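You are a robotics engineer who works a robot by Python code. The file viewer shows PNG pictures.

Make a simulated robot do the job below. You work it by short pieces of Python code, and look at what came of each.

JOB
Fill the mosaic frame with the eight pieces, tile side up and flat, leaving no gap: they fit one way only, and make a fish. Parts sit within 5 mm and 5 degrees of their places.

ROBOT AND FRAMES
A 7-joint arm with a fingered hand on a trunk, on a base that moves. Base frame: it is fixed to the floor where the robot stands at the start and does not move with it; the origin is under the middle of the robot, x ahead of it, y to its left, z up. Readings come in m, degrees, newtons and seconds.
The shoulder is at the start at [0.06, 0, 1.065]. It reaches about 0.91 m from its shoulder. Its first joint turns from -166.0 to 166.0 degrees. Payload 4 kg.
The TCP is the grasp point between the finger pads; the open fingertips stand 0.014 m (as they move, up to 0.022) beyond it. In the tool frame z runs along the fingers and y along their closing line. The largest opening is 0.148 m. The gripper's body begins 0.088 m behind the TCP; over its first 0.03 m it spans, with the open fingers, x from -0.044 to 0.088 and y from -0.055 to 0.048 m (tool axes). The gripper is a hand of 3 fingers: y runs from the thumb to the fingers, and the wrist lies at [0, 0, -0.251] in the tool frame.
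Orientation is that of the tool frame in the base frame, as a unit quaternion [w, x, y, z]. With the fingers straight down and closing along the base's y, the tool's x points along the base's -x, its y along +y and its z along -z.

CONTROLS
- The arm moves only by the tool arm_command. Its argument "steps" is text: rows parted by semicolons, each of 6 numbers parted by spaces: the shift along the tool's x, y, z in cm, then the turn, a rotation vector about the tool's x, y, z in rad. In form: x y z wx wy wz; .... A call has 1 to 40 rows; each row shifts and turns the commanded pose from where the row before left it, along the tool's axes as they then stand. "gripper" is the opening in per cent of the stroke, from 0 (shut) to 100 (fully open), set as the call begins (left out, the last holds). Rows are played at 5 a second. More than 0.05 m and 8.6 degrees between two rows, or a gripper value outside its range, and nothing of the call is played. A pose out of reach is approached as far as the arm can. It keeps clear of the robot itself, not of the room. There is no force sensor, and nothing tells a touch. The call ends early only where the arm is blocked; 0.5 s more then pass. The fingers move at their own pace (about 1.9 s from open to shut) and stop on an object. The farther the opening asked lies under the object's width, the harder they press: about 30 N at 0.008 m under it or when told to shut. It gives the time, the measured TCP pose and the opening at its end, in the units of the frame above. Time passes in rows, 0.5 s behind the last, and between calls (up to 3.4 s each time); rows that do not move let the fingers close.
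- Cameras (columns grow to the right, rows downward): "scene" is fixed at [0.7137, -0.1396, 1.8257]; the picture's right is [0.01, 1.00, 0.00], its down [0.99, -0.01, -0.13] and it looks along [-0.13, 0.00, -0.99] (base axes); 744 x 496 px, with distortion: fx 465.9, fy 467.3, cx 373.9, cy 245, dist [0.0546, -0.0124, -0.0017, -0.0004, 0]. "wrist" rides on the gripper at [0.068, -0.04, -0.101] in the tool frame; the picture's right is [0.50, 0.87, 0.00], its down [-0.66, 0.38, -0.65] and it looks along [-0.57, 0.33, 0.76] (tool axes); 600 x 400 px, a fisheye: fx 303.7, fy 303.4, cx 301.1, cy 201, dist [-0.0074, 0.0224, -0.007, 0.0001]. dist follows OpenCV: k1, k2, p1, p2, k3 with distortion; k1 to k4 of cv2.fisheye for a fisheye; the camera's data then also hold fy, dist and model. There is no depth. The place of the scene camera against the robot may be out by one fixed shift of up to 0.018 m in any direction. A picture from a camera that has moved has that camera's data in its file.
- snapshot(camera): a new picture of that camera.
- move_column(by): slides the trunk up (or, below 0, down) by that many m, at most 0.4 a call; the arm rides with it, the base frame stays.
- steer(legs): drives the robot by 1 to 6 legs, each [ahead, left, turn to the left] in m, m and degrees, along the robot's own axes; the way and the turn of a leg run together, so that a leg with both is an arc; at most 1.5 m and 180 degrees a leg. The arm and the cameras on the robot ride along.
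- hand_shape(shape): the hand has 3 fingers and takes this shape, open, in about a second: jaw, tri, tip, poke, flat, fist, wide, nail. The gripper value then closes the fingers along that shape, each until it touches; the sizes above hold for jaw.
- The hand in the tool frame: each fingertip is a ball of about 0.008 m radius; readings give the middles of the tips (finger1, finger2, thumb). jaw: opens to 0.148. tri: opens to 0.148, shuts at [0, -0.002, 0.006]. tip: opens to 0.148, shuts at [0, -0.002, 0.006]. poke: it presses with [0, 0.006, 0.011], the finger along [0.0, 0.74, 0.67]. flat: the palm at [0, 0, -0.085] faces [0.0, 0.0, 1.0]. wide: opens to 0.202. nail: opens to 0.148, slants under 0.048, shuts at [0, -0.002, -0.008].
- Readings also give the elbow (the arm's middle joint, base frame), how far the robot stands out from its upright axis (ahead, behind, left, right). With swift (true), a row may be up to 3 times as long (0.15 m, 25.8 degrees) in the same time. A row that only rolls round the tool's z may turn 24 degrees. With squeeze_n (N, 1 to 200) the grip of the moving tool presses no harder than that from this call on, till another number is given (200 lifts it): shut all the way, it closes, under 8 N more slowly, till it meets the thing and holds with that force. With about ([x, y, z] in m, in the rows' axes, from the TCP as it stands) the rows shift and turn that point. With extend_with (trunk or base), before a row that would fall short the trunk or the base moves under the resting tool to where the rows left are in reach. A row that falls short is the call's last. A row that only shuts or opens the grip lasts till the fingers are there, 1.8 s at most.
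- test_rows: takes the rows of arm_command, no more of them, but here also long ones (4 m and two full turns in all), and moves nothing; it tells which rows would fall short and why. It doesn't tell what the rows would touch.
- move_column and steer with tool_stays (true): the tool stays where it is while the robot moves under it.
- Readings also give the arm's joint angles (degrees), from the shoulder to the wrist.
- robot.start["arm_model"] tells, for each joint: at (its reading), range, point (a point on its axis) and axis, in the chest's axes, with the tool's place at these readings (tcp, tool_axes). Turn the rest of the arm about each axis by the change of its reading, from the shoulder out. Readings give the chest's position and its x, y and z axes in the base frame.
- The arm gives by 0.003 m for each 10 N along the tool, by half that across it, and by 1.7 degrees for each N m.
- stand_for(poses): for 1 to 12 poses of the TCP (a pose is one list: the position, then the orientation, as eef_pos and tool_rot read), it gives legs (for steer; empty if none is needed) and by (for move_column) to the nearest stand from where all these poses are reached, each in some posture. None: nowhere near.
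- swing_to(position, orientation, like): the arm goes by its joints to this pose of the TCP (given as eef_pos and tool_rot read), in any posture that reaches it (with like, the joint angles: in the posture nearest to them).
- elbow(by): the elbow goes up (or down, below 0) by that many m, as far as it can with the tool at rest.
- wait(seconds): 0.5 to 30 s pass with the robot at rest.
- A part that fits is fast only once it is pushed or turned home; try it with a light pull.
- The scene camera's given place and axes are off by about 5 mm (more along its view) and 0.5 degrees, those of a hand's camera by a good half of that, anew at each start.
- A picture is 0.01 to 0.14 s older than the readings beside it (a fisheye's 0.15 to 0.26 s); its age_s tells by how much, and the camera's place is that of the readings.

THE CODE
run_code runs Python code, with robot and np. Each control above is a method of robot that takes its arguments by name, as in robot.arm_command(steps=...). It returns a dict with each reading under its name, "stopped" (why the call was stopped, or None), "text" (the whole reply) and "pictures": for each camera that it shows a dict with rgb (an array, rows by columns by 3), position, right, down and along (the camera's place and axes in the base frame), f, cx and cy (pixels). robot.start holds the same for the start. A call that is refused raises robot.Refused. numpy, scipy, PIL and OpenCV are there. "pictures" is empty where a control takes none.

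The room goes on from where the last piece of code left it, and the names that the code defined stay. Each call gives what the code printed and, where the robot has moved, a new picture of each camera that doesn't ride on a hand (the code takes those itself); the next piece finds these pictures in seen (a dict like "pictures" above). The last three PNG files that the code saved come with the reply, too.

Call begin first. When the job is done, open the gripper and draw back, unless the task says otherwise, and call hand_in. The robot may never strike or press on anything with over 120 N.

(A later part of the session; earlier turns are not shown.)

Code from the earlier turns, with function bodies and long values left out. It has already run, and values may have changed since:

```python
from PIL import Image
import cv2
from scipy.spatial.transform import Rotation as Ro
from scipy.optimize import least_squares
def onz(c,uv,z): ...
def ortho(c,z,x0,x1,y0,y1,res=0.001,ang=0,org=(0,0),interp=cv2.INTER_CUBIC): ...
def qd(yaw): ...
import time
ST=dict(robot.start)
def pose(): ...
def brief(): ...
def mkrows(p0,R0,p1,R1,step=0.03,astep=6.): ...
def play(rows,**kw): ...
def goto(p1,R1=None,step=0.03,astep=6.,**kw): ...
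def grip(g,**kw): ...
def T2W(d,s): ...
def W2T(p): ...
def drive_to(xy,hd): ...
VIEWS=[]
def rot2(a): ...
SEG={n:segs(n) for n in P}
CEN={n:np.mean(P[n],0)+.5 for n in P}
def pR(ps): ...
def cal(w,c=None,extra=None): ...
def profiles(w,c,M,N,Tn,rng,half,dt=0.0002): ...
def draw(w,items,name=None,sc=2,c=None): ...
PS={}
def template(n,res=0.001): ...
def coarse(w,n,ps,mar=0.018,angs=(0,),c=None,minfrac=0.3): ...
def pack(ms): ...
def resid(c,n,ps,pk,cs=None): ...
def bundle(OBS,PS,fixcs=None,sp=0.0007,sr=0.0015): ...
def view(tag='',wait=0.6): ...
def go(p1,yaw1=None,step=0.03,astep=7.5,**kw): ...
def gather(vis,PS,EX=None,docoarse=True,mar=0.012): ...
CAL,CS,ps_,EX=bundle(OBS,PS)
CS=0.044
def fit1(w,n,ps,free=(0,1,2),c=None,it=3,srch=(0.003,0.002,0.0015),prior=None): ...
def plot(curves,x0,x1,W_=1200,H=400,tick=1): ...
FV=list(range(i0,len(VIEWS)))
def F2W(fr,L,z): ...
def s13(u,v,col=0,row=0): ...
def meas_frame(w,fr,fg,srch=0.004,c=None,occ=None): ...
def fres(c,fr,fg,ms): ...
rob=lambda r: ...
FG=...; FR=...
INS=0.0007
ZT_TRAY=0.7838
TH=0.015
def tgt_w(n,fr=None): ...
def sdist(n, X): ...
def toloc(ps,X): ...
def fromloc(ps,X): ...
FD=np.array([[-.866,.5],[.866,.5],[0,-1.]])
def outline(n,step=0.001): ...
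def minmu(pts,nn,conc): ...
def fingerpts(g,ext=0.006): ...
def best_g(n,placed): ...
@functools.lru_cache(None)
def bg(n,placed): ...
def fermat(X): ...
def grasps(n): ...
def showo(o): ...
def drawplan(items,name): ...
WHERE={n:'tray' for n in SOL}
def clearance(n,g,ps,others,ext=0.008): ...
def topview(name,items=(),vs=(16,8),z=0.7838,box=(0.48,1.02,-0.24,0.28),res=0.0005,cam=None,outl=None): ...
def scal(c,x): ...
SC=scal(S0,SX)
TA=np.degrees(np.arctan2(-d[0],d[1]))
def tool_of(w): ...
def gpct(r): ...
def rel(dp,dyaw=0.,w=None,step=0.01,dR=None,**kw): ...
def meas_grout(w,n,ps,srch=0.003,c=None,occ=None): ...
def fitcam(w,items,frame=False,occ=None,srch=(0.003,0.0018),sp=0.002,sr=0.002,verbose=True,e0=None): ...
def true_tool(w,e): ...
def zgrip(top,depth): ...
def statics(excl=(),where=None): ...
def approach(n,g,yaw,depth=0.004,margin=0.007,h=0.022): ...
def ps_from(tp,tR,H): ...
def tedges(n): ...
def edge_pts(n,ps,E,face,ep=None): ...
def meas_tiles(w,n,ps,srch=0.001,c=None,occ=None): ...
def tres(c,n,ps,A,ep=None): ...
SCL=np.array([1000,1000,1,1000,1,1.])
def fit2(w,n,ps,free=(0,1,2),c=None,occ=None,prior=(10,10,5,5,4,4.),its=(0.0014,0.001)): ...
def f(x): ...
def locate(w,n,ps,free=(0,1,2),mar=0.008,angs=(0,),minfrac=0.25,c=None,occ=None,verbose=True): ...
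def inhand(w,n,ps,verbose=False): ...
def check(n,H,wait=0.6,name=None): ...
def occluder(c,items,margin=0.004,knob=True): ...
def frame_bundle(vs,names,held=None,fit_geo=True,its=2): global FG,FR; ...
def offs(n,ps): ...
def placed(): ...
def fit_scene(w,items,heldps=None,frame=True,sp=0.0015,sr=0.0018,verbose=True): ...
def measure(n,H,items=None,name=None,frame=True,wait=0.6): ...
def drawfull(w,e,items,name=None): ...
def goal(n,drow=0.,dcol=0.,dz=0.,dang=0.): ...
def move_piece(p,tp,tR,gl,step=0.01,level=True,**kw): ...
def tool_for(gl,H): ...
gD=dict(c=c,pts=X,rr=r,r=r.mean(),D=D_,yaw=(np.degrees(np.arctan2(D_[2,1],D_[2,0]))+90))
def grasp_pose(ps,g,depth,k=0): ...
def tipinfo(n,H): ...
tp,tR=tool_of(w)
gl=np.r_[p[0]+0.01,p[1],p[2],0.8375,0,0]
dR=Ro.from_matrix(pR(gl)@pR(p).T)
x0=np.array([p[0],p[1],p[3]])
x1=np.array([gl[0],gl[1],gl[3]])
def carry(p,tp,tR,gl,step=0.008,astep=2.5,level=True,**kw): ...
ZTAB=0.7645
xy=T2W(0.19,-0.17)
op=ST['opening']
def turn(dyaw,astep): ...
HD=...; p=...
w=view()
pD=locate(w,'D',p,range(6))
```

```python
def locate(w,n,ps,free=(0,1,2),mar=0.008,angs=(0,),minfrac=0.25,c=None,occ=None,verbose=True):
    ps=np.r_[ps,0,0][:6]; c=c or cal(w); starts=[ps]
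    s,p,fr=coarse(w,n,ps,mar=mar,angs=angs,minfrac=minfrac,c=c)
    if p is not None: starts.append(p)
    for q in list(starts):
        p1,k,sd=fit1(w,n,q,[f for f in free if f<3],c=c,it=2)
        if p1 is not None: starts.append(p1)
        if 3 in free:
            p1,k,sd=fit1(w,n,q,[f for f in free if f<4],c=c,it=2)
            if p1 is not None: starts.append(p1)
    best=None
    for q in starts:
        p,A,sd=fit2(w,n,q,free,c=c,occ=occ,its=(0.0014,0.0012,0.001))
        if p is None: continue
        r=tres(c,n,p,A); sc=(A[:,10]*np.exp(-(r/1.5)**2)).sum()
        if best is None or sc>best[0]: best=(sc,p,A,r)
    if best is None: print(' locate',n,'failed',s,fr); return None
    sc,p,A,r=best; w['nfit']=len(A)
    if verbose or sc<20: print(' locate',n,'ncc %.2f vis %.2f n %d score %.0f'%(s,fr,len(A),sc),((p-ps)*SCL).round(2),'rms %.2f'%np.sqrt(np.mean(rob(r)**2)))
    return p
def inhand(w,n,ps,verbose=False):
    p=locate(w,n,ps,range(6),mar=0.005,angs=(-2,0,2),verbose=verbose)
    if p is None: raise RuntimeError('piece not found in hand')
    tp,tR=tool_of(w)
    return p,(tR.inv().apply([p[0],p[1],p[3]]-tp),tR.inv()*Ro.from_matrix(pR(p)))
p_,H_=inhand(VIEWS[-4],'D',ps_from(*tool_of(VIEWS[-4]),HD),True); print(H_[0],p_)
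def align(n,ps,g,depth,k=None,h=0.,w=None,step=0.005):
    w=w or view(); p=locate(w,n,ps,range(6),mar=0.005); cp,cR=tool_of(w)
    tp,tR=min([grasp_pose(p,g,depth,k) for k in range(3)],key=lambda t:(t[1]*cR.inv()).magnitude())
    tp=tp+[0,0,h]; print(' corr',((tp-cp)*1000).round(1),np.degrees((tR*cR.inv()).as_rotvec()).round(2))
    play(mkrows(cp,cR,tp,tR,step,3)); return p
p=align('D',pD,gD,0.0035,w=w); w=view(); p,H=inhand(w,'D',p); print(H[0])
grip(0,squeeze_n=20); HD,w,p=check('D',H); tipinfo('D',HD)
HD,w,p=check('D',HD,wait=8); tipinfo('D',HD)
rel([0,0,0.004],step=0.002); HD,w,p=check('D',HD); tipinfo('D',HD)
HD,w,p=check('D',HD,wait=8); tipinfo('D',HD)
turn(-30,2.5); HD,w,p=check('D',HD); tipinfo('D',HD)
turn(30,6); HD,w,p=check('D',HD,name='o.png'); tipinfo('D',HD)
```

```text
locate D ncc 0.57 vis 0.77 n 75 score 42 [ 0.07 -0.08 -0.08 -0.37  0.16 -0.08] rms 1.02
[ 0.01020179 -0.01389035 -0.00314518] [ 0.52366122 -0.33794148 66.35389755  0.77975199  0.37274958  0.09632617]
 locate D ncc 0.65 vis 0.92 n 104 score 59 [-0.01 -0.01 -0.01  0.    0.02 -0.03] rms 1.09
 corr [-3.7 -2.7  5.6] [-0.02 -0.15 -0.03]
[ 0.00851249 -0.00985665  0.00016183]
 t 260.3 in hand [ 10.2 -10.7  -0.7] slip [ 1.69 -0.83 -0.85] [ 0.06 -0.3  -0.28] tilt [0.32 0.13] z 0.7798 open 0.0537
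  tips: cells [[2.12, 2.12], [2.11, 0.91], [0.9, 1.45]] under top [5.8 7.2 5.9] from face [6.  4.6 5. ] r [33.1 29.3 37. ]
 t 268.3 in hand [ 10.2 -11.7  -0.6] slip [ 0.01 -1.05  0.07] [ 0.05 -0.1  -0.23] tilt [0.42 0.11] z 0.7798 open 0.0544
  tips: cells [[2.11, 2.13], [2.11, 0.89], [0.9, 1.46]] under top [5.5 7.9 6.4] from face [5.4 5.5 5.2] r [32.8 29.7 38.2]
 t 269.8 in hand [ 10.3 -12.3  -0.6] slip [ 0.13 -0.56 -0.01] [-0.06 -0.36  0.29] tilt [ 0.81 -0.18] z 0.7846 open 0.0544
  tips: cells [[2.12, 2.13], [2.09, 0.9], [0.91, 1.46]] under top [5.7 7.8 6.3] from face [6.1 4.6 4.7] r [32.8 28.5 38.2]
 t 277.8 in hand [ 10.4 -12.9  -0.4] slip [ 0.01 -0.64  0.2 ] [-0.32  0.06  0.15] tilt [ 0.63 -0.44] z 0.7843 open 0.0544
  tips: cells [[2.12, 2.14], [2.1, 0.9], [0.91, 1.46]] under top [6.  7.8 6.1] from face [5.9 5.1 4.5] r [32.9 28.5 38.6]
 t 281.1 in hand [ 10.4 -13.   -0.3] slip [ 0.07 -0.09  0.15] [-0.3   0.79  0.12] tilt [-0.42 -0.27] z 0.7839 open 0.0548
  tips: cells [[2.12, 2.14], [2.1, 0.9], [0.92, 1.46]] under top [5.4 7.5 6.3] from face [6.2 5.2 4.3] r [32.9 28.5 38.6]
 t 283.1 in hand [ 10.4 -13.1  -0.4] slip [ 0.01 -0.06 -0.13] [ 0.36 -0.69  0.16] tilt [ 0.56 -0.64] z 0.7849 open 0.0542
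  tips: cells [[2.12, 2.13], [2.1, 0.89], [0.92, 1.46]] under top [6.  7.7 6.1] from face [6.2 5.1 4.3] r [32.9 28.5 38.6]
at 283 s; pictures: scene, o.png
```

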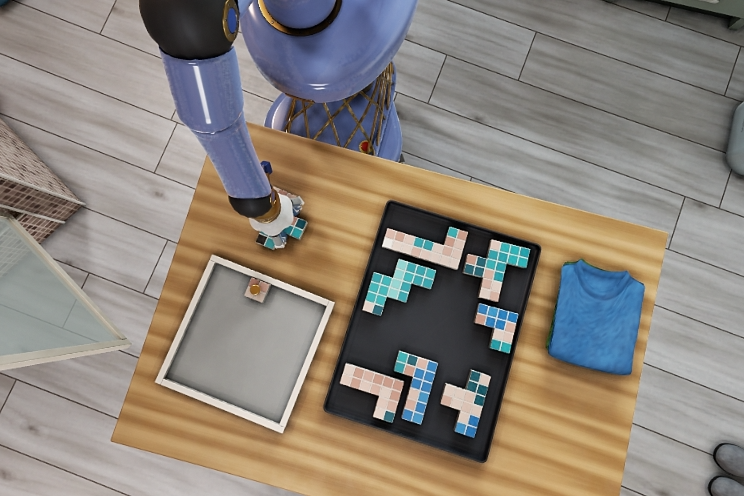

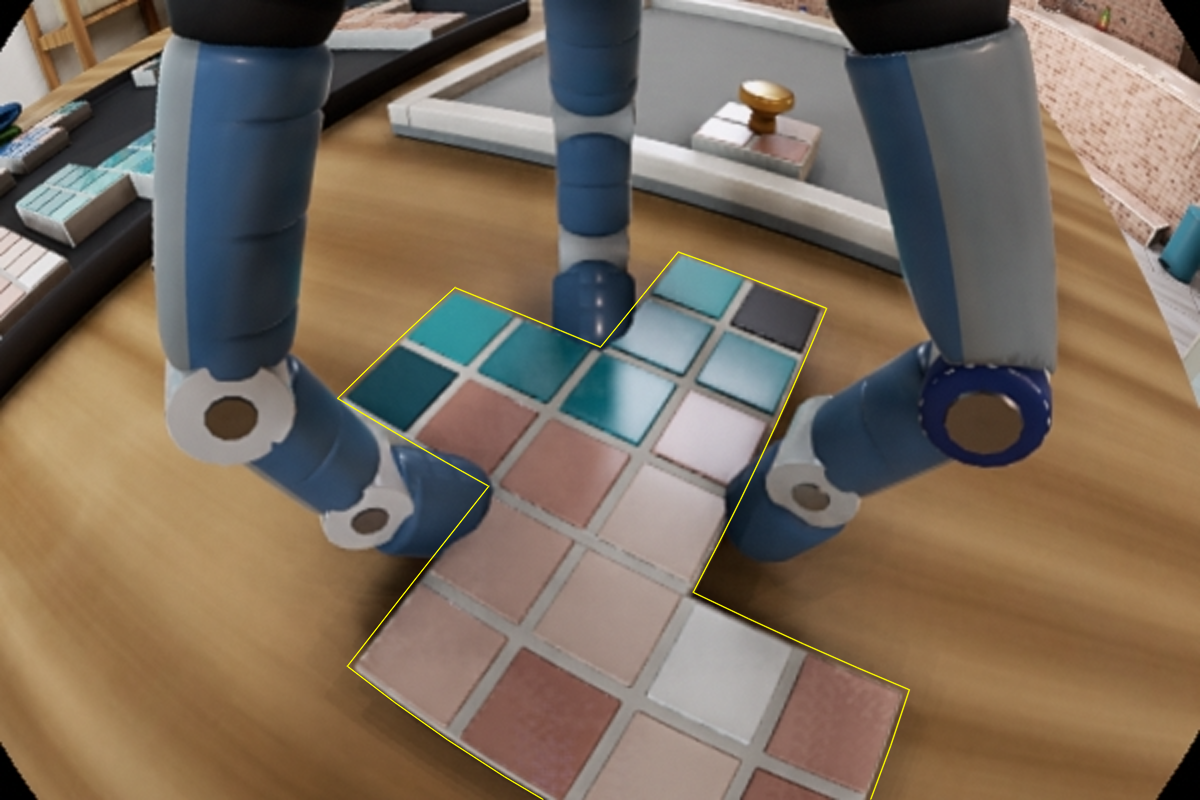

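```python
rel([0,0,0.054],step=0.006); HD,w,p=check('D',HD)
gl=goal('D',0.032,0,0.05)
carry(p,*tool_of(w),gl,step=0.008); HD,w,p,tp,tR=measure('D',HD); brief()
carry(p,tp,tR,goal('D',0.032,0,0.021),step=0.005); HD,w,p,tp,tR=measure('D',HD,name='o.png'); brief()
```

```text
t 285.7 in hand [ 10.3 -13.1  -0.2] slip [-0.11  0.04  0.19] [-0.13 -0.03 -0.01] tilt [ 0.61 -0.74] z 0.8375 open 0.0542
 scene {'#': 8} frame 25 e [ 0.2 -1.3 -0.3  0.1 -1.5  1.5] rms 0.63 sd [0.26 0.34 0.16]
 t 292.7 D off [31.69 -0.74 -0.25 51.06 -0.31  0.11] slip [ 0.   0.1 -0. ] [-0.1  0.2 -0.1]
t 292.7 p [ 0.7436 -0.4385  0.8375] yaw -22.03 z-axis [-0.021 -0.012 -1.   ] open 0.0543 J [3.1, 73.5, 8.1, 44.2, -9.8, 63.7, -79.7] base [0.0804, -0.2456, -15.5] chest [0.0796, -0.2479, 1.1439]
 scene {'#': 7} frame 18 e [ 0.2 -1.2 -1.3  0.4 -4.7  2.8] rms 0.83 sd [0.24 0.25 0.15]
 t 295.1 D off [ 3.193e+01  1.700e-01  3.000e-02  2.127e+01 -4.400e-01  1.000e-01] slip [ 0.  0. -0.] [ 0.1 -0.   0. ]
t 295.1 p [ 0.7444 -0.4377  0.8078] yaw -21.67 z-axis [-0.019 -0.015 -1.   ] open 0.0543 J [2.9, 77.3, 8.1, 42.0, -10.0, 62.1, -80.1] base [0.0804, -0.2456, -15.5] chest [0.0796, -0.2479, 1.1439]
at 295 s; pictures: scene, o.png
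```

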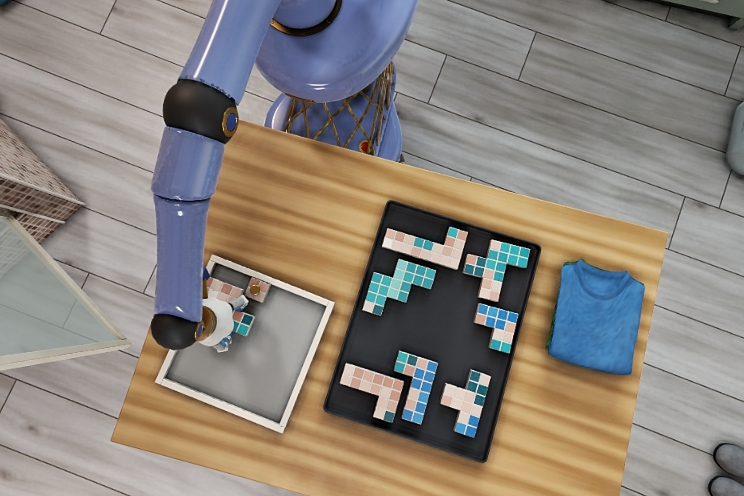

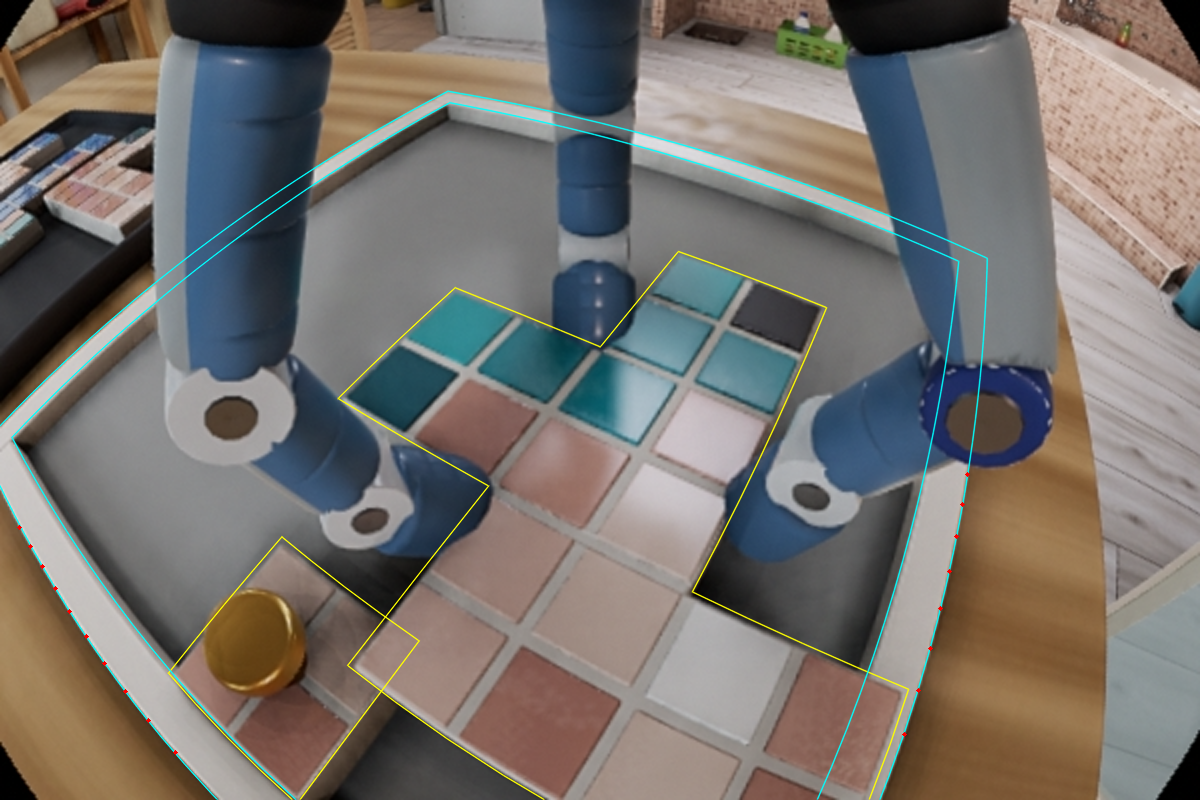

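```python
def frame_bundle(vs,names,fit_geo=True,its=2,fixed=(),flat=()):
    global FR,FG
    for it in range(its):
        Dt=[];Df={}
        for v in vs:
            w=VIEWS[v]; c=cal(w,extra=EX.get(v)); oh=w.get('occ',{}); oc={**{n:PS[n] for n in names},**oh}
            Df[v]=meas_frame(w,FR,FG,0.002,c,occluder(c,oc,0.002))
            for n in names:
                if n in oh: continue
                A=meas_tiles(w,n,PS[n],0.0014 if it==0 else 0.001,c,occluder(c,oh))
                if len(A)>3: Dt.append((v,n,A))
        def un(x):
            fr=x[:3]/SCL[:3]; fg=dict(hi=x[3]/1000,ho=x[4]/1000,zw=x[5]/1000)
            ps={n:x[6+6*i:12+6*i]/SCL for i,n in enumerate(names)}; ex=dict(zip(vs,x[6+6*len(names):].reshape(-1,6)/1000)); return fr,fg,ps,ex
        x0=np.r_[FR*SCL[:3],FG['hi']*1000,FG['ho']*1000,FG['zw']*1000,np.concatenate([PS[n]*SCL for n in names]),np.concatenate([EX.get(v,np.zeros(6))*1000 for v in vs])]
        def f(x):
            fr,fg,ps,ex=un(x); cs={v:cal(VIEWS[v],extra=ex[v]) for v in vs}
            r=[fres(cs[v],fr,fg,Df[v]) for v in vs if Df[v]]+[tres(cs[v],n,ps[n],A) for v,n,A in Dt]
            pr=[np.r_[(ps[n][:4]-PS[n][:4])*SCL[:4]/(0.02 if n in fixed else 5),ps[n][4:]/(0.03 if n=='#' or n in flat else 3),[(ps[n][3]-ps['#'][3])*1000/0.05] if n in flat else []] for n in names]
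            return np.r_[rob(np.concatenate(r)),np.concatenate([e/np.r_[[.0008]*3,[.0015]*3] for e in ex.values()]),np.concatenate(pr),(x[:6]-x0[:6])/(3 if fit_geo else np.r_[.02,.02,.005,.02,.02,.02])]
        s=least_squares(f,x0,max_nfev=20); FR,FG,ps,ex=un(s.x); PS.update(ps); EX.update(ex)
    print('FR',FR.round(4),{k:round(float(v),4) for k,v in FG.items()},'rms %.2f'%np.sqrt(np.mean(s.fun**2)),[len(Df[v]) for v in vs])
    for n in names: print(' ',n,'n',sum(len(A) for v,m,A in Dt if m==n),'off',offs(n,PS[n]))
np.set_printoptions(suppress=True,linewidth=200)
_measure=measure
def measure(n,H,**kw):
    out=_measure(n,H,**kw); out[1]['occ']={n:out[2]}; return out
for v in range(49,53): VIEWS[v]['occ']={'D':np.array([0.68193612,-0.31936557,12.352,0.80883733,-14.136,-16.068])}
nv=len(VIEWS)
for v in (nv-2,nv-1): VIEWS[v]['occ']={'D':ps_from(*true_tool(VIEWS[v],EX[v]),HD)}
FV2=FV+[48,49,50,51,52,nv-2,nv-1]
frame_bundle(FV2,['#'])
for v in FV2: print(v,(EX[v]*1000).round(1))
```

```text
FR [  0.7947  -0.4004 -21.7221] {'hi': 0.1318, 'ho': 0.1454, 'zw': 0.7823} rms 0.55 [25, 18, 36, 42, 24, 28, 52, 28, 28, 30, 38, 19, 25, 18]
  # n 109 off [ 1.01  0.07 -0.    0.38 -0.01 -0.  ]
18 [-0.3 -0.1  0.2 -0.3 -0.  -0.7]
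19 [-0.2  0.5  0.3 -0.4 -0.   0. ]
20 [ 0.6  1.  -0.2 -1.2  0.6 -1.2]
21 [ 1.2 -0.   0.4 -0.   0.8  0.2]
22 [-0.1  0.4  0.2 -0.1  0.4 -1.1]
23 [-0.5  0.3 -0.2 -0.1 -1.  -0.5]
24 [ 0.4  0.2 -0.1 -0.6  1.3 -0.7]
48 [ 0.  -0.9  0.6  0.2  0.1 -0.4]
49 [ 0.2  0.4  0.6 -0.6  0.6 -0.4]
50 [ 0.4  0.2  0.3 -0.  -0.3  0.5]
51 [-0.1  0.7  0.7 -0.6  0.5 -1.4]
52 [ 0.   0.6  0.  -0.7 -0.1  0.8]
83 [-0.2 -0.8 -0.1  0.7 -0.8  0.2]
84 [-0.3 -0.7 -1.1  0.6 -3.7  2. ]
at 295 s; pictures: none, as the robot has not moved
```

```python
ZT_FR=0.7879
HD,w,p,tp,tR=measure('D',HD)
for dz in (0.017,0.012,0.007,0.003):
    carry(p,tp,tR,goal('D',0.031,0,dz),step=0.002,level=False); H0=HD; HD,w,p,tp,tR=measure('D',HD,name='o.png')
    if abs(offs('D',p)[3]-dz*1000)>1.2 or np.degrees((H0[1].inv()*HD[1]).magnitude())>0.8: print('contact?'); break
brief()
```

```text
scene {'#': 7} frame 18 e [-0.9 -0.7 -1.1  0.4  1.  -0.1] rms 0.47 sd [0.24 0.25 0.15]
 t 295.7 D off [31.86 -0.26  0.32 20.86 -0.29  0.1 ] slip [-0. -0.  0.] [-0. -0. -0.]
 scene {'#': 8} frame 16 e [ 1.5  1.  -0.3  0.2  1.8 -0.1] rms 0.52 sd [0.23 0.25 0.14]
 t 296.9 D off [31.04 -0.37 -0.2  17.39 -0.23  0.03] slip [-0.  0. -0.] [0. 0. 0.]
 scene {'#': 8} frame 16 e [-0.1  0.3 -0.4  0.1  2.2 -0.1] rms 0.51 sd [0.23 0.23 0.13]
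 t 298.5 D off [31.09  0.39 -0.15 11.32 -0.31  0.1 ] slip [-0.  0.  0.] [0. 0. 0.]
 scene {'#': 12} frame 14 e [-0.5 -0.1 -0.9  0.3  2.7 -0.4] rms 0.58 sd [0.21 0.22 0.12]
 t 300.2 D off [31.1   0.29  0.29  6.83 -0.33  0.05] slip [-0.  0.  0.] [-0.   0.  -0.1]
 scene {'#': 13} frame 14 e [ 0.8  0.7 -0.1  0.1  1.9  0. ] rms 0.50 sd [0.2  0.2  0.12]
 t 301.4 D off [30.6   0.24 -0.15  3.57 -0.22 -0.08] slip [ 0. -0. -0.] [ 0.  -0.1  0. ]
t 301.4 p [ 0.7458 -0.4379  0.7907] yaw -22.01 z-axis [-0.018 -0.011 -1.   ] open 0.0545 J [2.8, 79.1, 8.0, 41.3, -10.0, 60.8, -79.7] base [0.0804, -0.2456, -15.5] chest [0.0796, -0.2479, 1.1439]
at 301 s; pictures: scene, o.png
```

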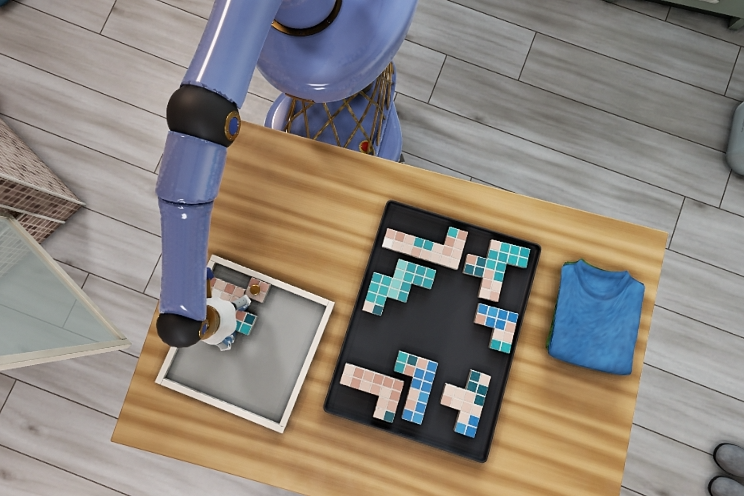

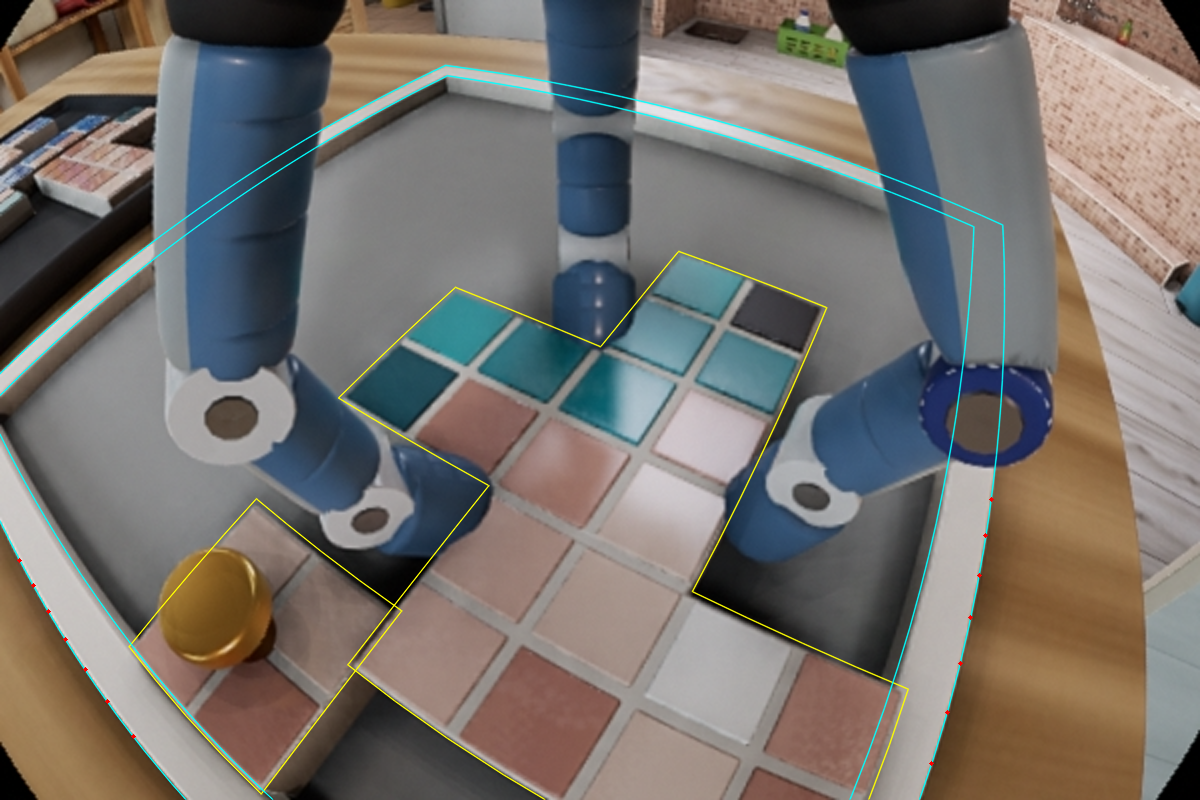

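```python
carry(p,tp,tR,goal('D',0.031,0,0.0002),step=0.002,level=False); HD,w,p,tp,tR=measure('D',HD)
grip(gpct(0.0435)); print(ST['fingertips']); rel([0,0,0.012],step=0.004); rel([0,0,0.04],step=0.01)
WHERE['D']='frame'; PS['D']=np.r_[p[:3],ZT_FR,0,0]
def survey(names,poses,**kw):
    vs=[]
    for xyz,yw in poses:
        go(xyz,yw); w=view(); v=len(VIEWS)-1; vs.append(v)
        st={n:PS[n] for n in placed() if n not in names}
        EX[v]=fit_scene(w,st,{n:PS[n] for n in names},verbose=False)
        if len(vs)==1:
            for n in names:
                q=locate(w,n,PS[n],(0,1,2),c=cal(w,extra=EX[v]),mar=0.005)
                if q is not None: PS[n]=q
    return vs
c=PS['D'][:2]
goto([*(c+[-0.02,0.02]),0.86],qd(-22),gripper=100)
vs=survey(['D'],[([*(c+[-0.02,0.05]),0.86],-110),([*(c+[-0.01,0.0]),0.86],-200)])
frame_bundle(vs,['#','D'],fit_geo=False,fixed=('#',))
drawfull(VIEWS[vs[-1]],EX[vs[-1]],placed(),'o.png')
```

```text
scene {'#': 14} frame 13 e [-0.1 -0.1 -1.3  0.   2.  -0.3] rms 0.57 sd [0.19 0.19 0.11]
 t 302.8 D off [30.68 -0.29 -0.18  0.28 -0.31 -0.06] slip [ 0.  0. -0.] [-0.   0.2 -0. ]
[[0.0379, 0.0217, 0.005], [-0.038, 0.0224, 0.0057], [0.0, -0.0444, 0.0055]]
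 locate D ncc 0.95 vis 1.00 n 130 score 96 [-0.45 -0.03  0.01  0.    0.    0.  ] rms 0.79
FR [  0.7947  -0.4004 -21.7234] {'hi': 0.1318, 'ho': 0.1454, 'zw': 0.7823} rms 0.75 [40, 35]
  # n 32 off [ 1.02  0.05  0.   -0.01  0.    0.  ]
  D n 246 off [30.19 -0.44 -0.15  0.15  0.29  0.09]
at 314 s; pictures: scene, o.png
```

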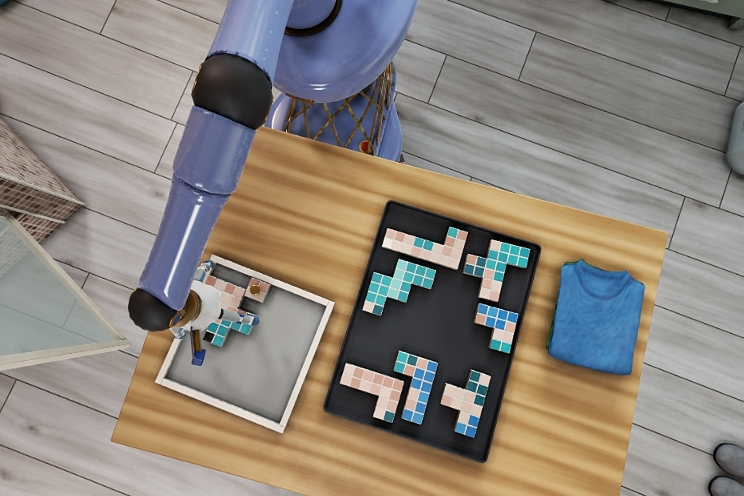

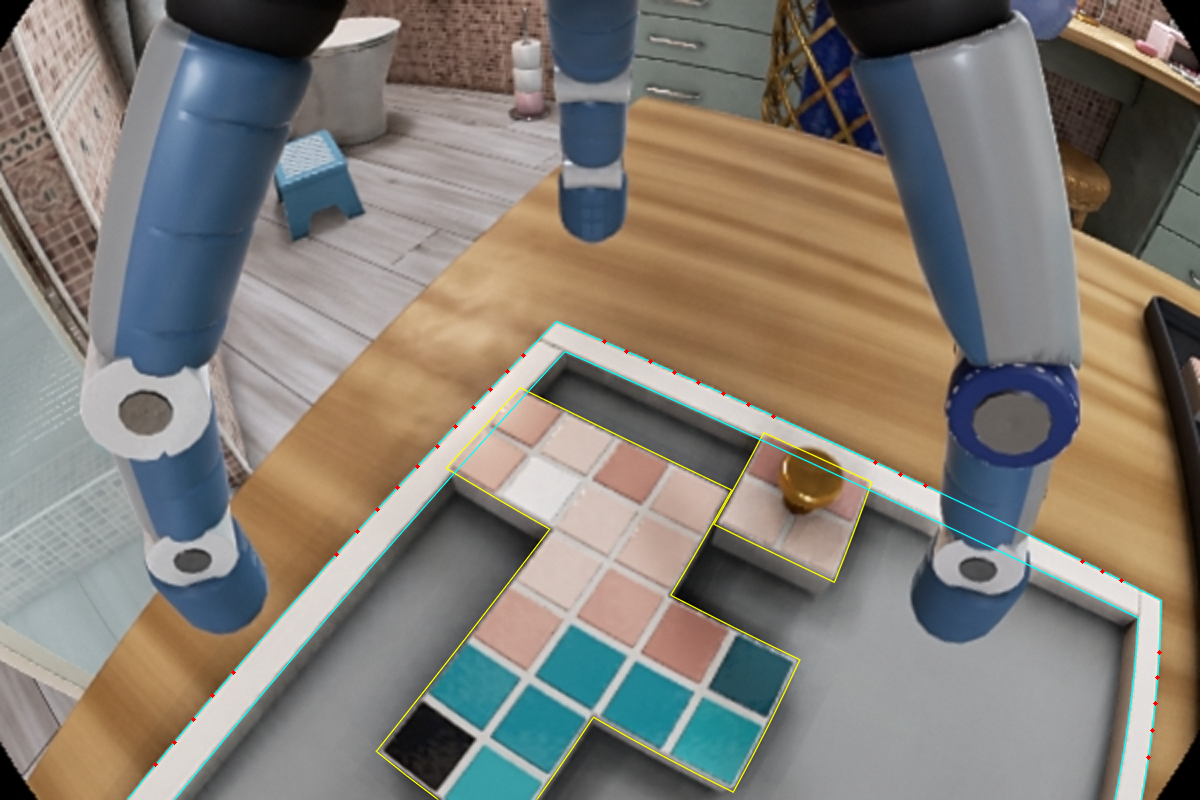

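```python
PS['D'][3:]=[ZT_FR,0,0]
RE=0.0051
def mkg(n,cell,off,thumb_dir,r):
    c=(np.array(cell,float)-CEN[n])*CS+np.array(off,float); yaw=thumb_dir+90; D=FD@rot2(yaw).T
    rs=np.arange(0.07,0.015,-0.0001); rr=[]
    for d in D:
        ds=sdist(n,c+rs[:,None]*d)[0]; k=np.where((ds[1:]<=RE+INS)&(ds[:-1]>RE+INS))[0]; rr.append(rs[k[np.argmin(np.abs(rs[k]-r))]])
    rr=np.array(rr); g=dict(c=c,yaw=yaw,D=D,rr=rr,r=rr.mean(),pts=c+D*rr[:,None],ro=r)
    print(n,'c',(c*1000).round(1),'rr',(rr*1000).round(1),'open gap',(sdist(n,c+D*r)[0]*1000).round(1))
    return g
G={}
G['B']=mkg('B',(1.5,2),(0,RE-0.0372),90,0.045)
G['H']=mkg('H',(1.5,2),(0,RE-0.0372),90,0.045)
G['C']=mkg('C',(1,1),(0.0205,0.0205),225,0.0425)
G['A']=mkg('A',(1,2.3),(0.0361-RE,0),180,0.045)
G['F']=mkg('F',(1,1.55),(RE-0.0361,0),0,0.045)
G['G']=mkg('G',(1.45,1),(0,0.0361-RE),270,0.045)
G['E']=mkg('E',(1,1),(-0.0182,0.0182),-45,0.042)
tcs=onz(SC,[(388,200),(541,245),(487,463),(323,411)],0.78)[:,:2]; print(W2T(tcs).round(3))
d=tcs[1]-tcs[0]+tcs[2]-tcs[3]; TRY=np.r_[tcs.mean(0),np.degrees(np.arctan2(-d[0],d[1]))]; print(TRY,toloc(TRY,tcs).round(3))
im=ortho(SC,0.772,-0.27,0.27,-0.2,0.2,0.0005,TRY[2],TRY[:2])
for k in range(-25,26,5): cv2.line(im,(0,int((k/100+.27)/.0005)),(20,int((k/100+.27)/.0005)),(255,0,0),1); cv2.putText(im,str(k),(22,int((k/100+.27)/.0005)),0,.5,(255,0,0))
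for k in range(-15,20,5): cv2.line(im,(int((k/100+.2)/.0005),0),(int((k/100+.2)/.0005),20),(255,0,0),1); cv2.putText(im,str(k),(int((k/100+.2)/.0005),35),0,.5,(255,0,0))
Image.fromarray(im).save('o.png'); print(W2T(TRY[:2]))
```

```text
B c [  8.8 -10.1] rr [34.1 34.1 37.3] open gap [11.3 11.3 13.6]
H c [0.  0.9] rr [34.1 34.1 37.3] open gap [11.3 11.3 13.6]
C c [7.3 7.3] rr [29.7 29.7 36.3] open gap [10.2 10.2 10.3]
A c [17.8  0. ] rr [36.3 36.3 36.2] open gap [10.2 10.2 14.7]
F c [-20.   -8.8] rr [36.3 36.3 36.2] open gap [10.2 10.2 14.7]
G c [ 8.8 20. ] rr [36.3 36.3 36.2] open gap [10.2 10.2 14.7]
E c [-10.9  10.9] rr [32. 32. 33.] open gap [15.5 15.5 12.2]
[[0.094 0.041]
 [0.103 0.397]
 [0.582 0.386]
 [0.572 0.025]]
[  0.76594045   0.0073366  -17.09838676] [[-0.24  -0.178]
 [-0.24   0.178]
 [ 0.24   0.18 ]
 [ 0.24  -0.181]]
[0.33787611 0.2121724 ]
at 314 s; pictures: o.png
```

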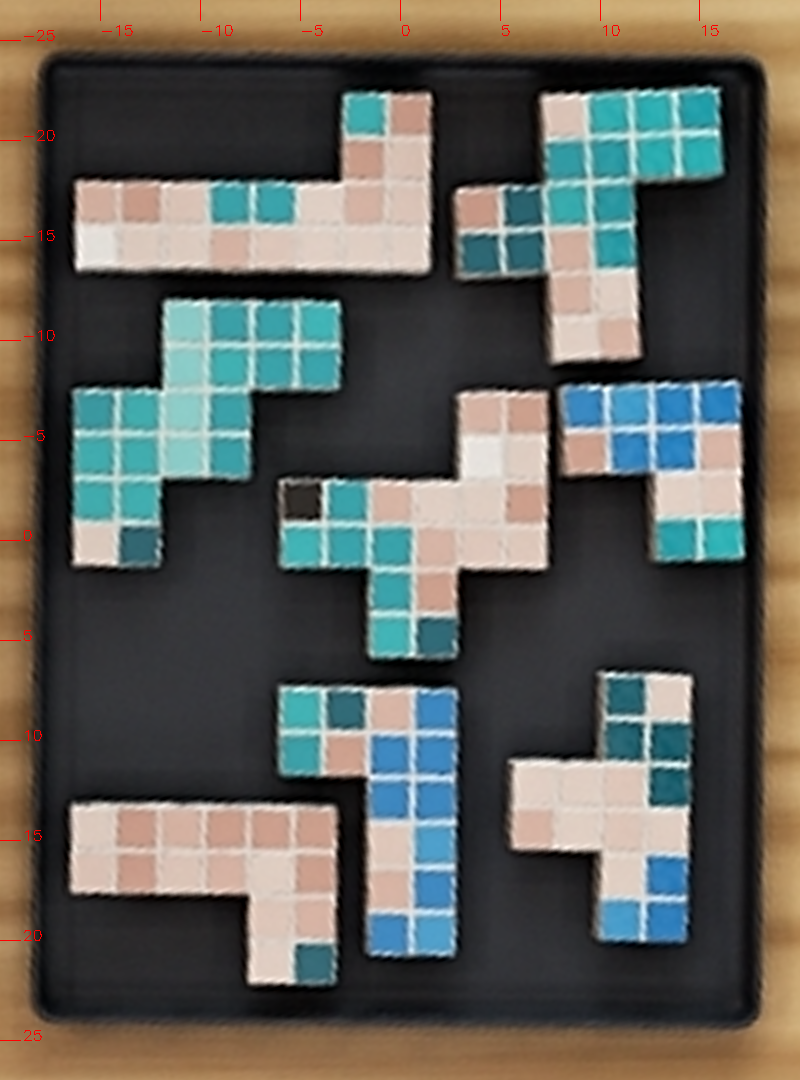

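```python
def opts(n,ps,step=0.5):
    return fromloc(ps,np.array([(m+u*np.array([-d[1],d[0]])-CEN[n])*CS for m,d in SEG[n][1] for u in (-.25,0,.25)]))
def ftips(n,ps): g=G[n]; return fromloc(ps,g['c']+g['D']*g['ro'])
def layout_score(stage,others):
    allp={**others,**stage}; sc=[]
    for n,ps in stage.items():
        X=opts(n,ps); T=toloc(TRY,X); sc.append(min((0.232-np.abs(T[:,0])).min(),(0.172-np.abs(T[:,1])).min())+0.004)
        dp=W2T(fromloc(ps,G[n]['c']))[0]; sc.append(min(dp-0.315,0.43-dp)+0.012)
        for m in allp:
            if m!=n: sc.append(sdist(m,toloc(allp[m],X))[0].min())
    for n in list(stage)+['F','G']:
        X=ftips(n,allp[n]); T=toloc(TRY,X)
        if n in stage: sc.append((0.172-np.abs(T[:,1])).min()-0.004)
        for m in allp:
            if m!=n and (n in stage or m in stage): sc.append(sdist(m,toloc(allp[m],X))[0].min()-0.006)
    return min(sc)
from scipy.optimize import minimize
rs=np.random.RandomState(0); out={}
t0=time.time()
for pair,oth in [('AB','EFGH'),('CB','EFGH')]:
    others={n:PS[n] for n in oth}; cand=[]
    def mk(x): return {n:np.r_[fromloc(TRY,x[3*i:3*i+2]/1000),x[3*i+2]+TRY[2],ZT_TRAY,0,0] for i,n in enumerate(pair)}
    for k in range(2500):
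        x=np.r_[rs.uniform(-20,70),rs.uniform(-135,-80),rs.uniform(0,360),rs.uniform(-30,20),rs.uniform(-30,40),rs.uniform(0,360)]
        cand.append((layout_score(mk(x),others),x))
    cand.sort(key=lambda c:-c[0]); res=[]
    for s,x in cand[:8]:
        r=minimize(lambda x:-layout_score(mk(x),others)*1000,x,method='Nelder-Mead',options=dict(maxfev=300,initial_simplex=np.vstack([x,x+np.eye(6)*8])))
        res.append((-r.fun,r.x))
    res.sort(key=lambda c:-c[0]); print(pair,[(round(a,1),b.round()) for a,b in res[:3]],time.time()-t0); out[pair]=mk(res[0][1])
for pair in out:
    st={**{n:PS[n] for n in 'EFGH'},**out[pair]}
    topview(pair+'.png',[(st[n],G[n],(255,0,0)) for n in st],outl=st)
```

```text
AB [(np.float64(22.6), array([  -5., -106.,   74.,  -26.,   20.,   46.])), (np.float64(15.4), array([   2., -103.,   82.,  -11.,   24.,   74.])), (np.float64(14.6), array([  -9., -100.,  243.,    2.,   15.,  298.]))] 19.52834916114807
CB [(np.float64(24.8), array([  -0., -108.,  225.,  -24.,   15.,   45.])), (np.float64(24.6), array([  -1., -107.,  225.,  -24.,   15.,   45.])), (np.float64(22.1), array([   3., -110.,  225.,  -26.,   11.,   36.]))] 38.49216437339783
at 314 s; pictures: AB.png, CB.png
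```

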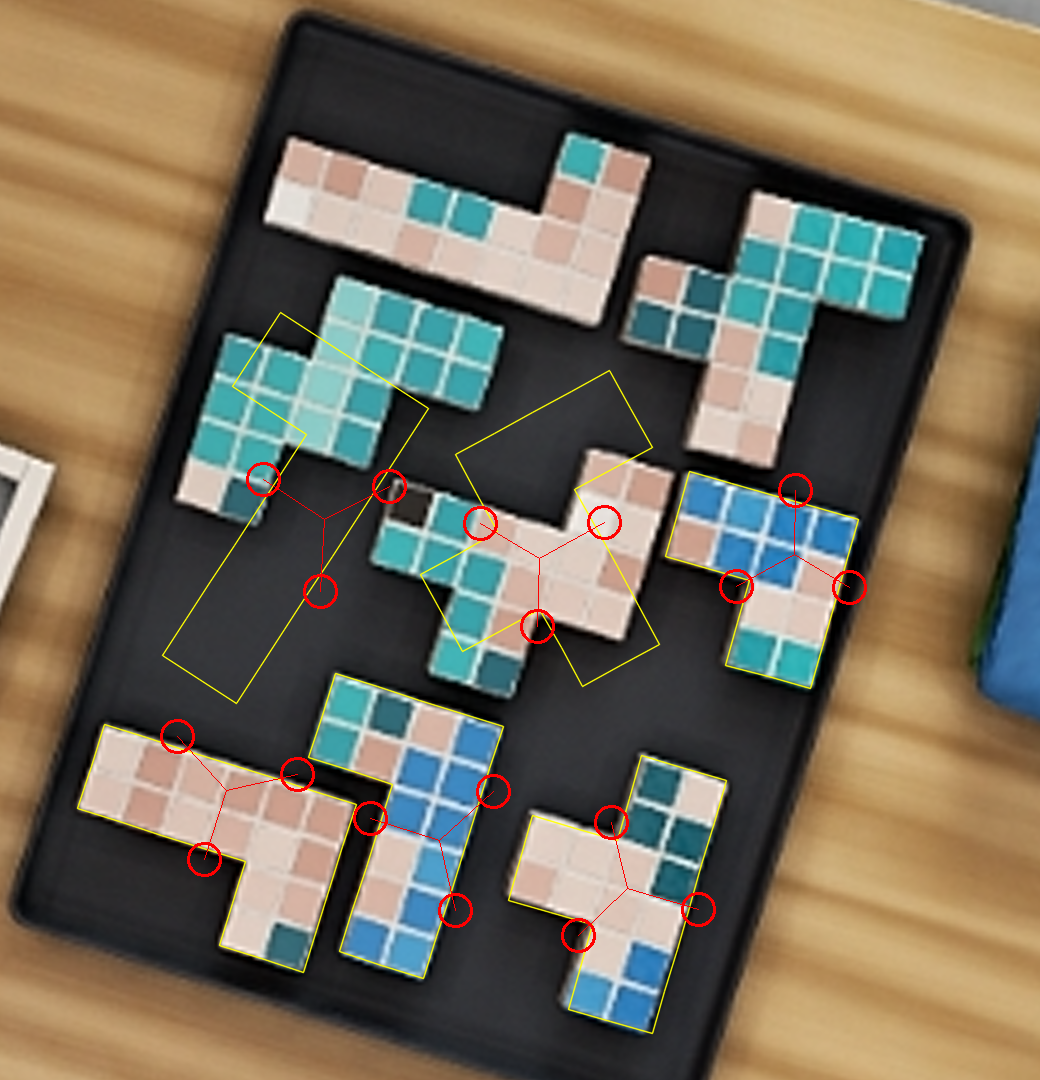

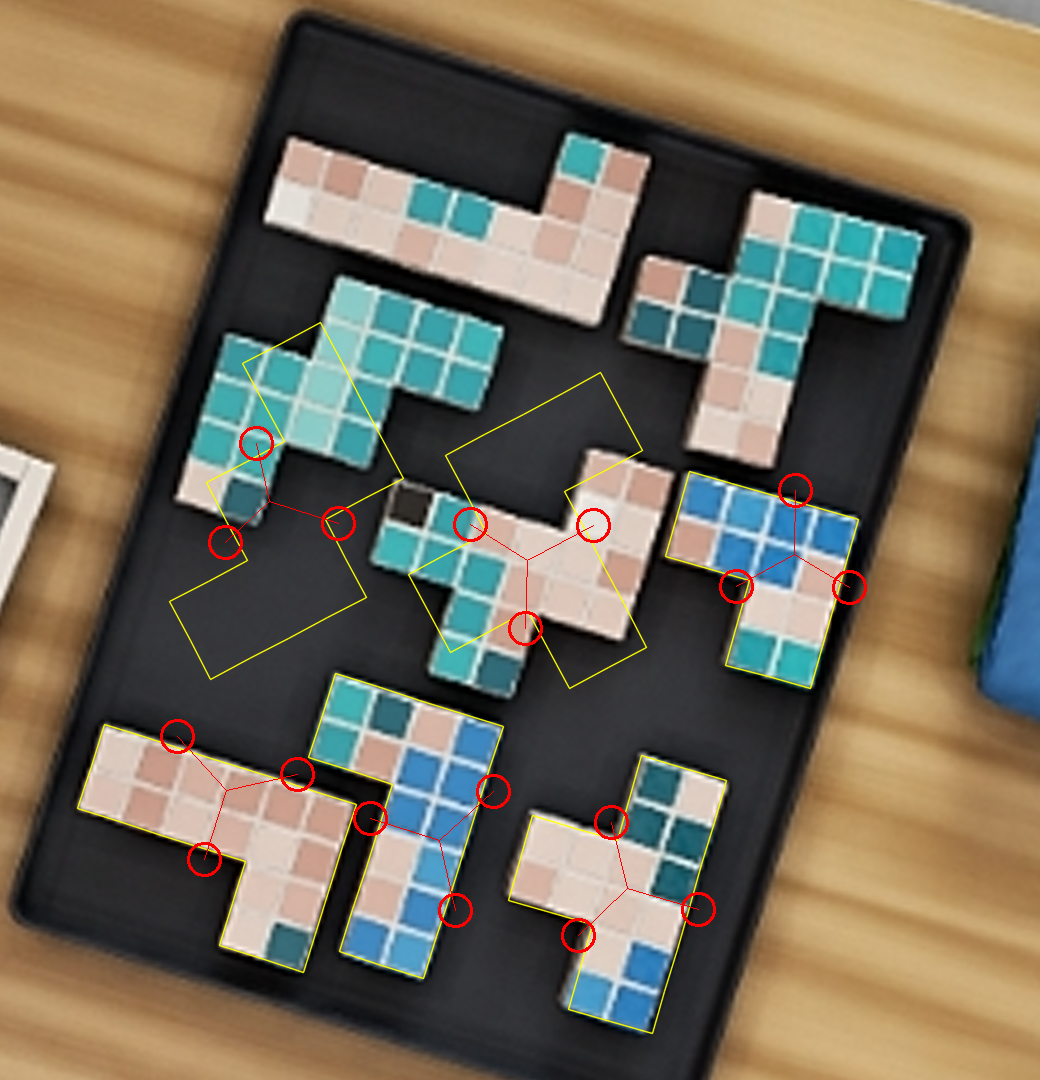

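```python
STG=out['AB']
def cscore(x):
    ps=np.r_[fromloc(FR,x[:2]/1000),x[2]+FR[2],ZT_FR,0,0]; X=opts('C',ps); T=toloc(FR,X); Xf=ftips('C',ps); Tf=toloc(FR,Xf)
    sc=[(0.132-np.abs(T)).min(),(0.132-np.abs(Tf)).min()-0.008,np.linalg.norm(Xf-PS['#'][:2],axis=1).min()-0.035]
    for m in 'D#': sc+=[sdist(m,toloc(PS[m],X))[0].min(),sdist(m,toloc(PS[m],Xf))[0].min()-0.008]
    return min(min(sc),0.009)*5-W2T(fromloc(ps,G['C']['c']))[0],ps,min(sc)
res=[]
for a in range(0,360,15):
    r=minimize(lambda x:-cscore(x)[0]*1000,[-40,66,a],method='Nelder-Mead',options=dict(maxfev=200,initial_simplex=np.vstack([[-40,66,a],[-40,66,a]+np.eye(3)*8])))
    res.append((r.fun,r.x))
res.sort(key=lambda r:r[0])
for f_,x in res[:8]: s,ps,cl=cscore(x); print(x.round(1),'clear %.4f'%cl,W2T(fromloc(ps,G['C']['c'])).round(3))
CRES=res
go([0.66,-0.30,0.90],-110); drive_to(T2W(-0.262,0.12),TA)
def tool_yaws(n,ps): return [(G[n]['yaw']+ps[2]+120*k+180)%360-180 for k in range(3)]
print(tool_yaws('C',PS['C']))
```

```text
[-36.5  64.3 194.2] clear 0.0090 [ 0.439 -0.113]
[-36.4  64.3 194.2] clear 0.0090 [ 0.439 -0.113]
[-70.5  38.7 116.8] clear 0.0007 [ 0.399 -0.123]
[-65.7  44.  159.7] clear 0.0007 [ 0.404 -0.125]
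[-66.3  50.9 158.8] clear 0.0007 [ 0.405 -0.118]
[-64.5  43.7 158.2] clear 0.0007 [ 0.406 -0.126]
[-36.4  66.7 240.6] clear 0.0090 [ 0.447 -0.113]
[-36.4  66.7 240.6] clear 0.0090 [ 0.447 -0.113]
base [0.165, 0.0782, -14.8] table coords [-0.26  0.12]
[np.float64(-62.49282032952817), np.float64(57.50717967047183), np.float64(177.50717967047183)]
at 320 s; pictures: scene
```

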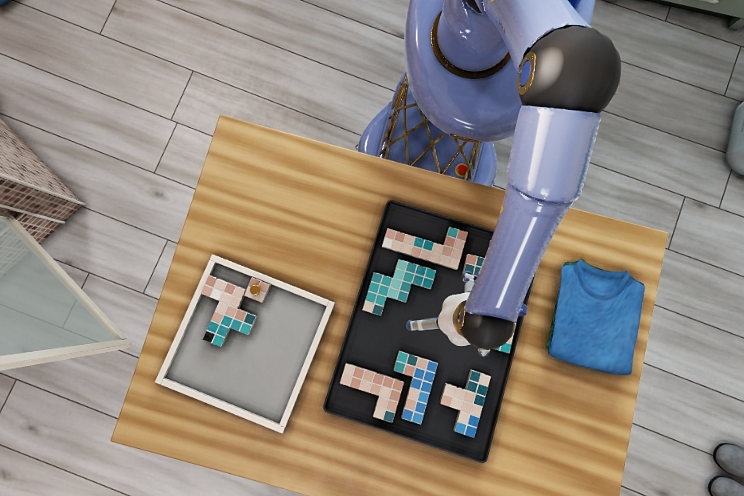

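```python
def align(n,g,depth,h=0.,step=0.005,name=None,move=True):
    w=view(); p=locate(w,n,np.r_[PS[n][:4],0,0],(0,1,2,3),mar=0.006,angs=(-1.5,0,1.5)); cp,cR=tool_of(w)
    tp,tR=min([grasp_pose(p,g,depth,k) for k in range(3)],key=lambda t:(t[1]*cR.inv()).magnitude())
    tp=tp+[0,0,h]; print('  corr',((tp-cp)*1000).round(1),np.degrees((tR*cR.inv()).as_rotvec()).round(2))
    if name: draw(w,[(n,p,(255,255,0))],name)
    if move: play(mkrows(cp,cR,tp,tR,step,3))
    return p,w,tp-cp
def pre_pick(n,yaw,depth=0.0058,g=None):
    g=g or G[n]; c=fromloc(PS[n],g['c']); z=zgrip(PS[n][3],depth)
    p0=pose()[0]
    if p0[2]<0.85: go([p0[0],p0[1],0.86])
    go([*c,0.87],yaw,gripper=gpct(g['ro']),squeeze_n=20); go([*c,z+0.024],yaw,step=0.015)
    align(n,g,depth,0.017); p,w,d=align(n,g,depth,0.017,move=False)
    if np.linalg.norm(d[:2])>0.0006: align(n,g,depth,0.017)
    align(n,g,depth,0.,step=0.003)
    p,w,d=align(n,g,depth,0.,name='o.png',move=False); print(ST['fingertips'])
    tp,tR=tool_of(w); return (tR.inv().apply([p[0],p[1],p[3]]-tp),tR.inv()*Ro.from_matrix(pR(p)))
def close_lift(n,H,sq=20):
    grip(0,squeeze_n=sq); H,w,p=check(n,H,wait=2); tipinfo(n,H)
    rel([0,0,0.004],step=0.002); H,w,p=check(n,H,wait=1)
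    for k in range(5):
        H0=H; H,w,p=check(n,H,wait=4,name='o.png')
        if np.linalg.norm(H[0]-H0[0])<0.00015: break
    tipinfo(n,H); WHERE[n]='hand'
    return H,w,p
drive_to(T2W(-0.257,-0.09),TA)
H=pre_pick('C',-62.5); print(H[0]); brief()
```

```text
base [0.1081, -0.1223, -16.0] table coords [-0.261 -0.089]
 locate C ncc 0.64 vis 0.90 n 127 score 99 [ 0.64  0.43 -0.03  1.16  0.    0.  ] rms 0.78
  corr [-1.2  1.3 -5.4] [ 0.06  0.27 -0.16]
 locate C ncc 0.62 vis 0.90 n 125 score 98 [-0.07  0.64  0.02  2.06  0.    0.  ] rms 0.78
  corr [ 0.5 -0.2 -0.2] [-0.15 -0.1   0.17]
 locate C ncc 0.62 vis 0.90 n 123 score 98 [-0.07  0.63  0.02  2.07  0.    0.  ] rms 0.77
  corr [  0.5  -0.2 -17.2] [-0.15 -0.1   0.17]
 locate C ncc 0.64 vis 0.88 n 113 score 88 [-0.6   0.75 -0.05  1.56  0.    0.  ] rms 0.78
  corr [-0.6  0.1 -0.2] [-0.17 -0.06  0.18]
[[0.0367, 0.021, 0.0054], [-0.0359, 0.0208, 0.0058], [-0.0001, -0.0415, 0.0067]]
[ 0.00030251 -0.01077453 -0.00087521]
t 331.1 p [ 0.6856 -0.0703  0.7846] yaw -62.67 z-axis [-0.002  0.001 -1.   ] open 0.0686 J [-22.4, 60.3, 1.5, 84.7, -2.0, 35.2, -18.6] base [0.1082, -0.1219, -16.0] chest [0.1084, -0.121, 1.143]
at 331 s; pictures: scene, o.png
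```

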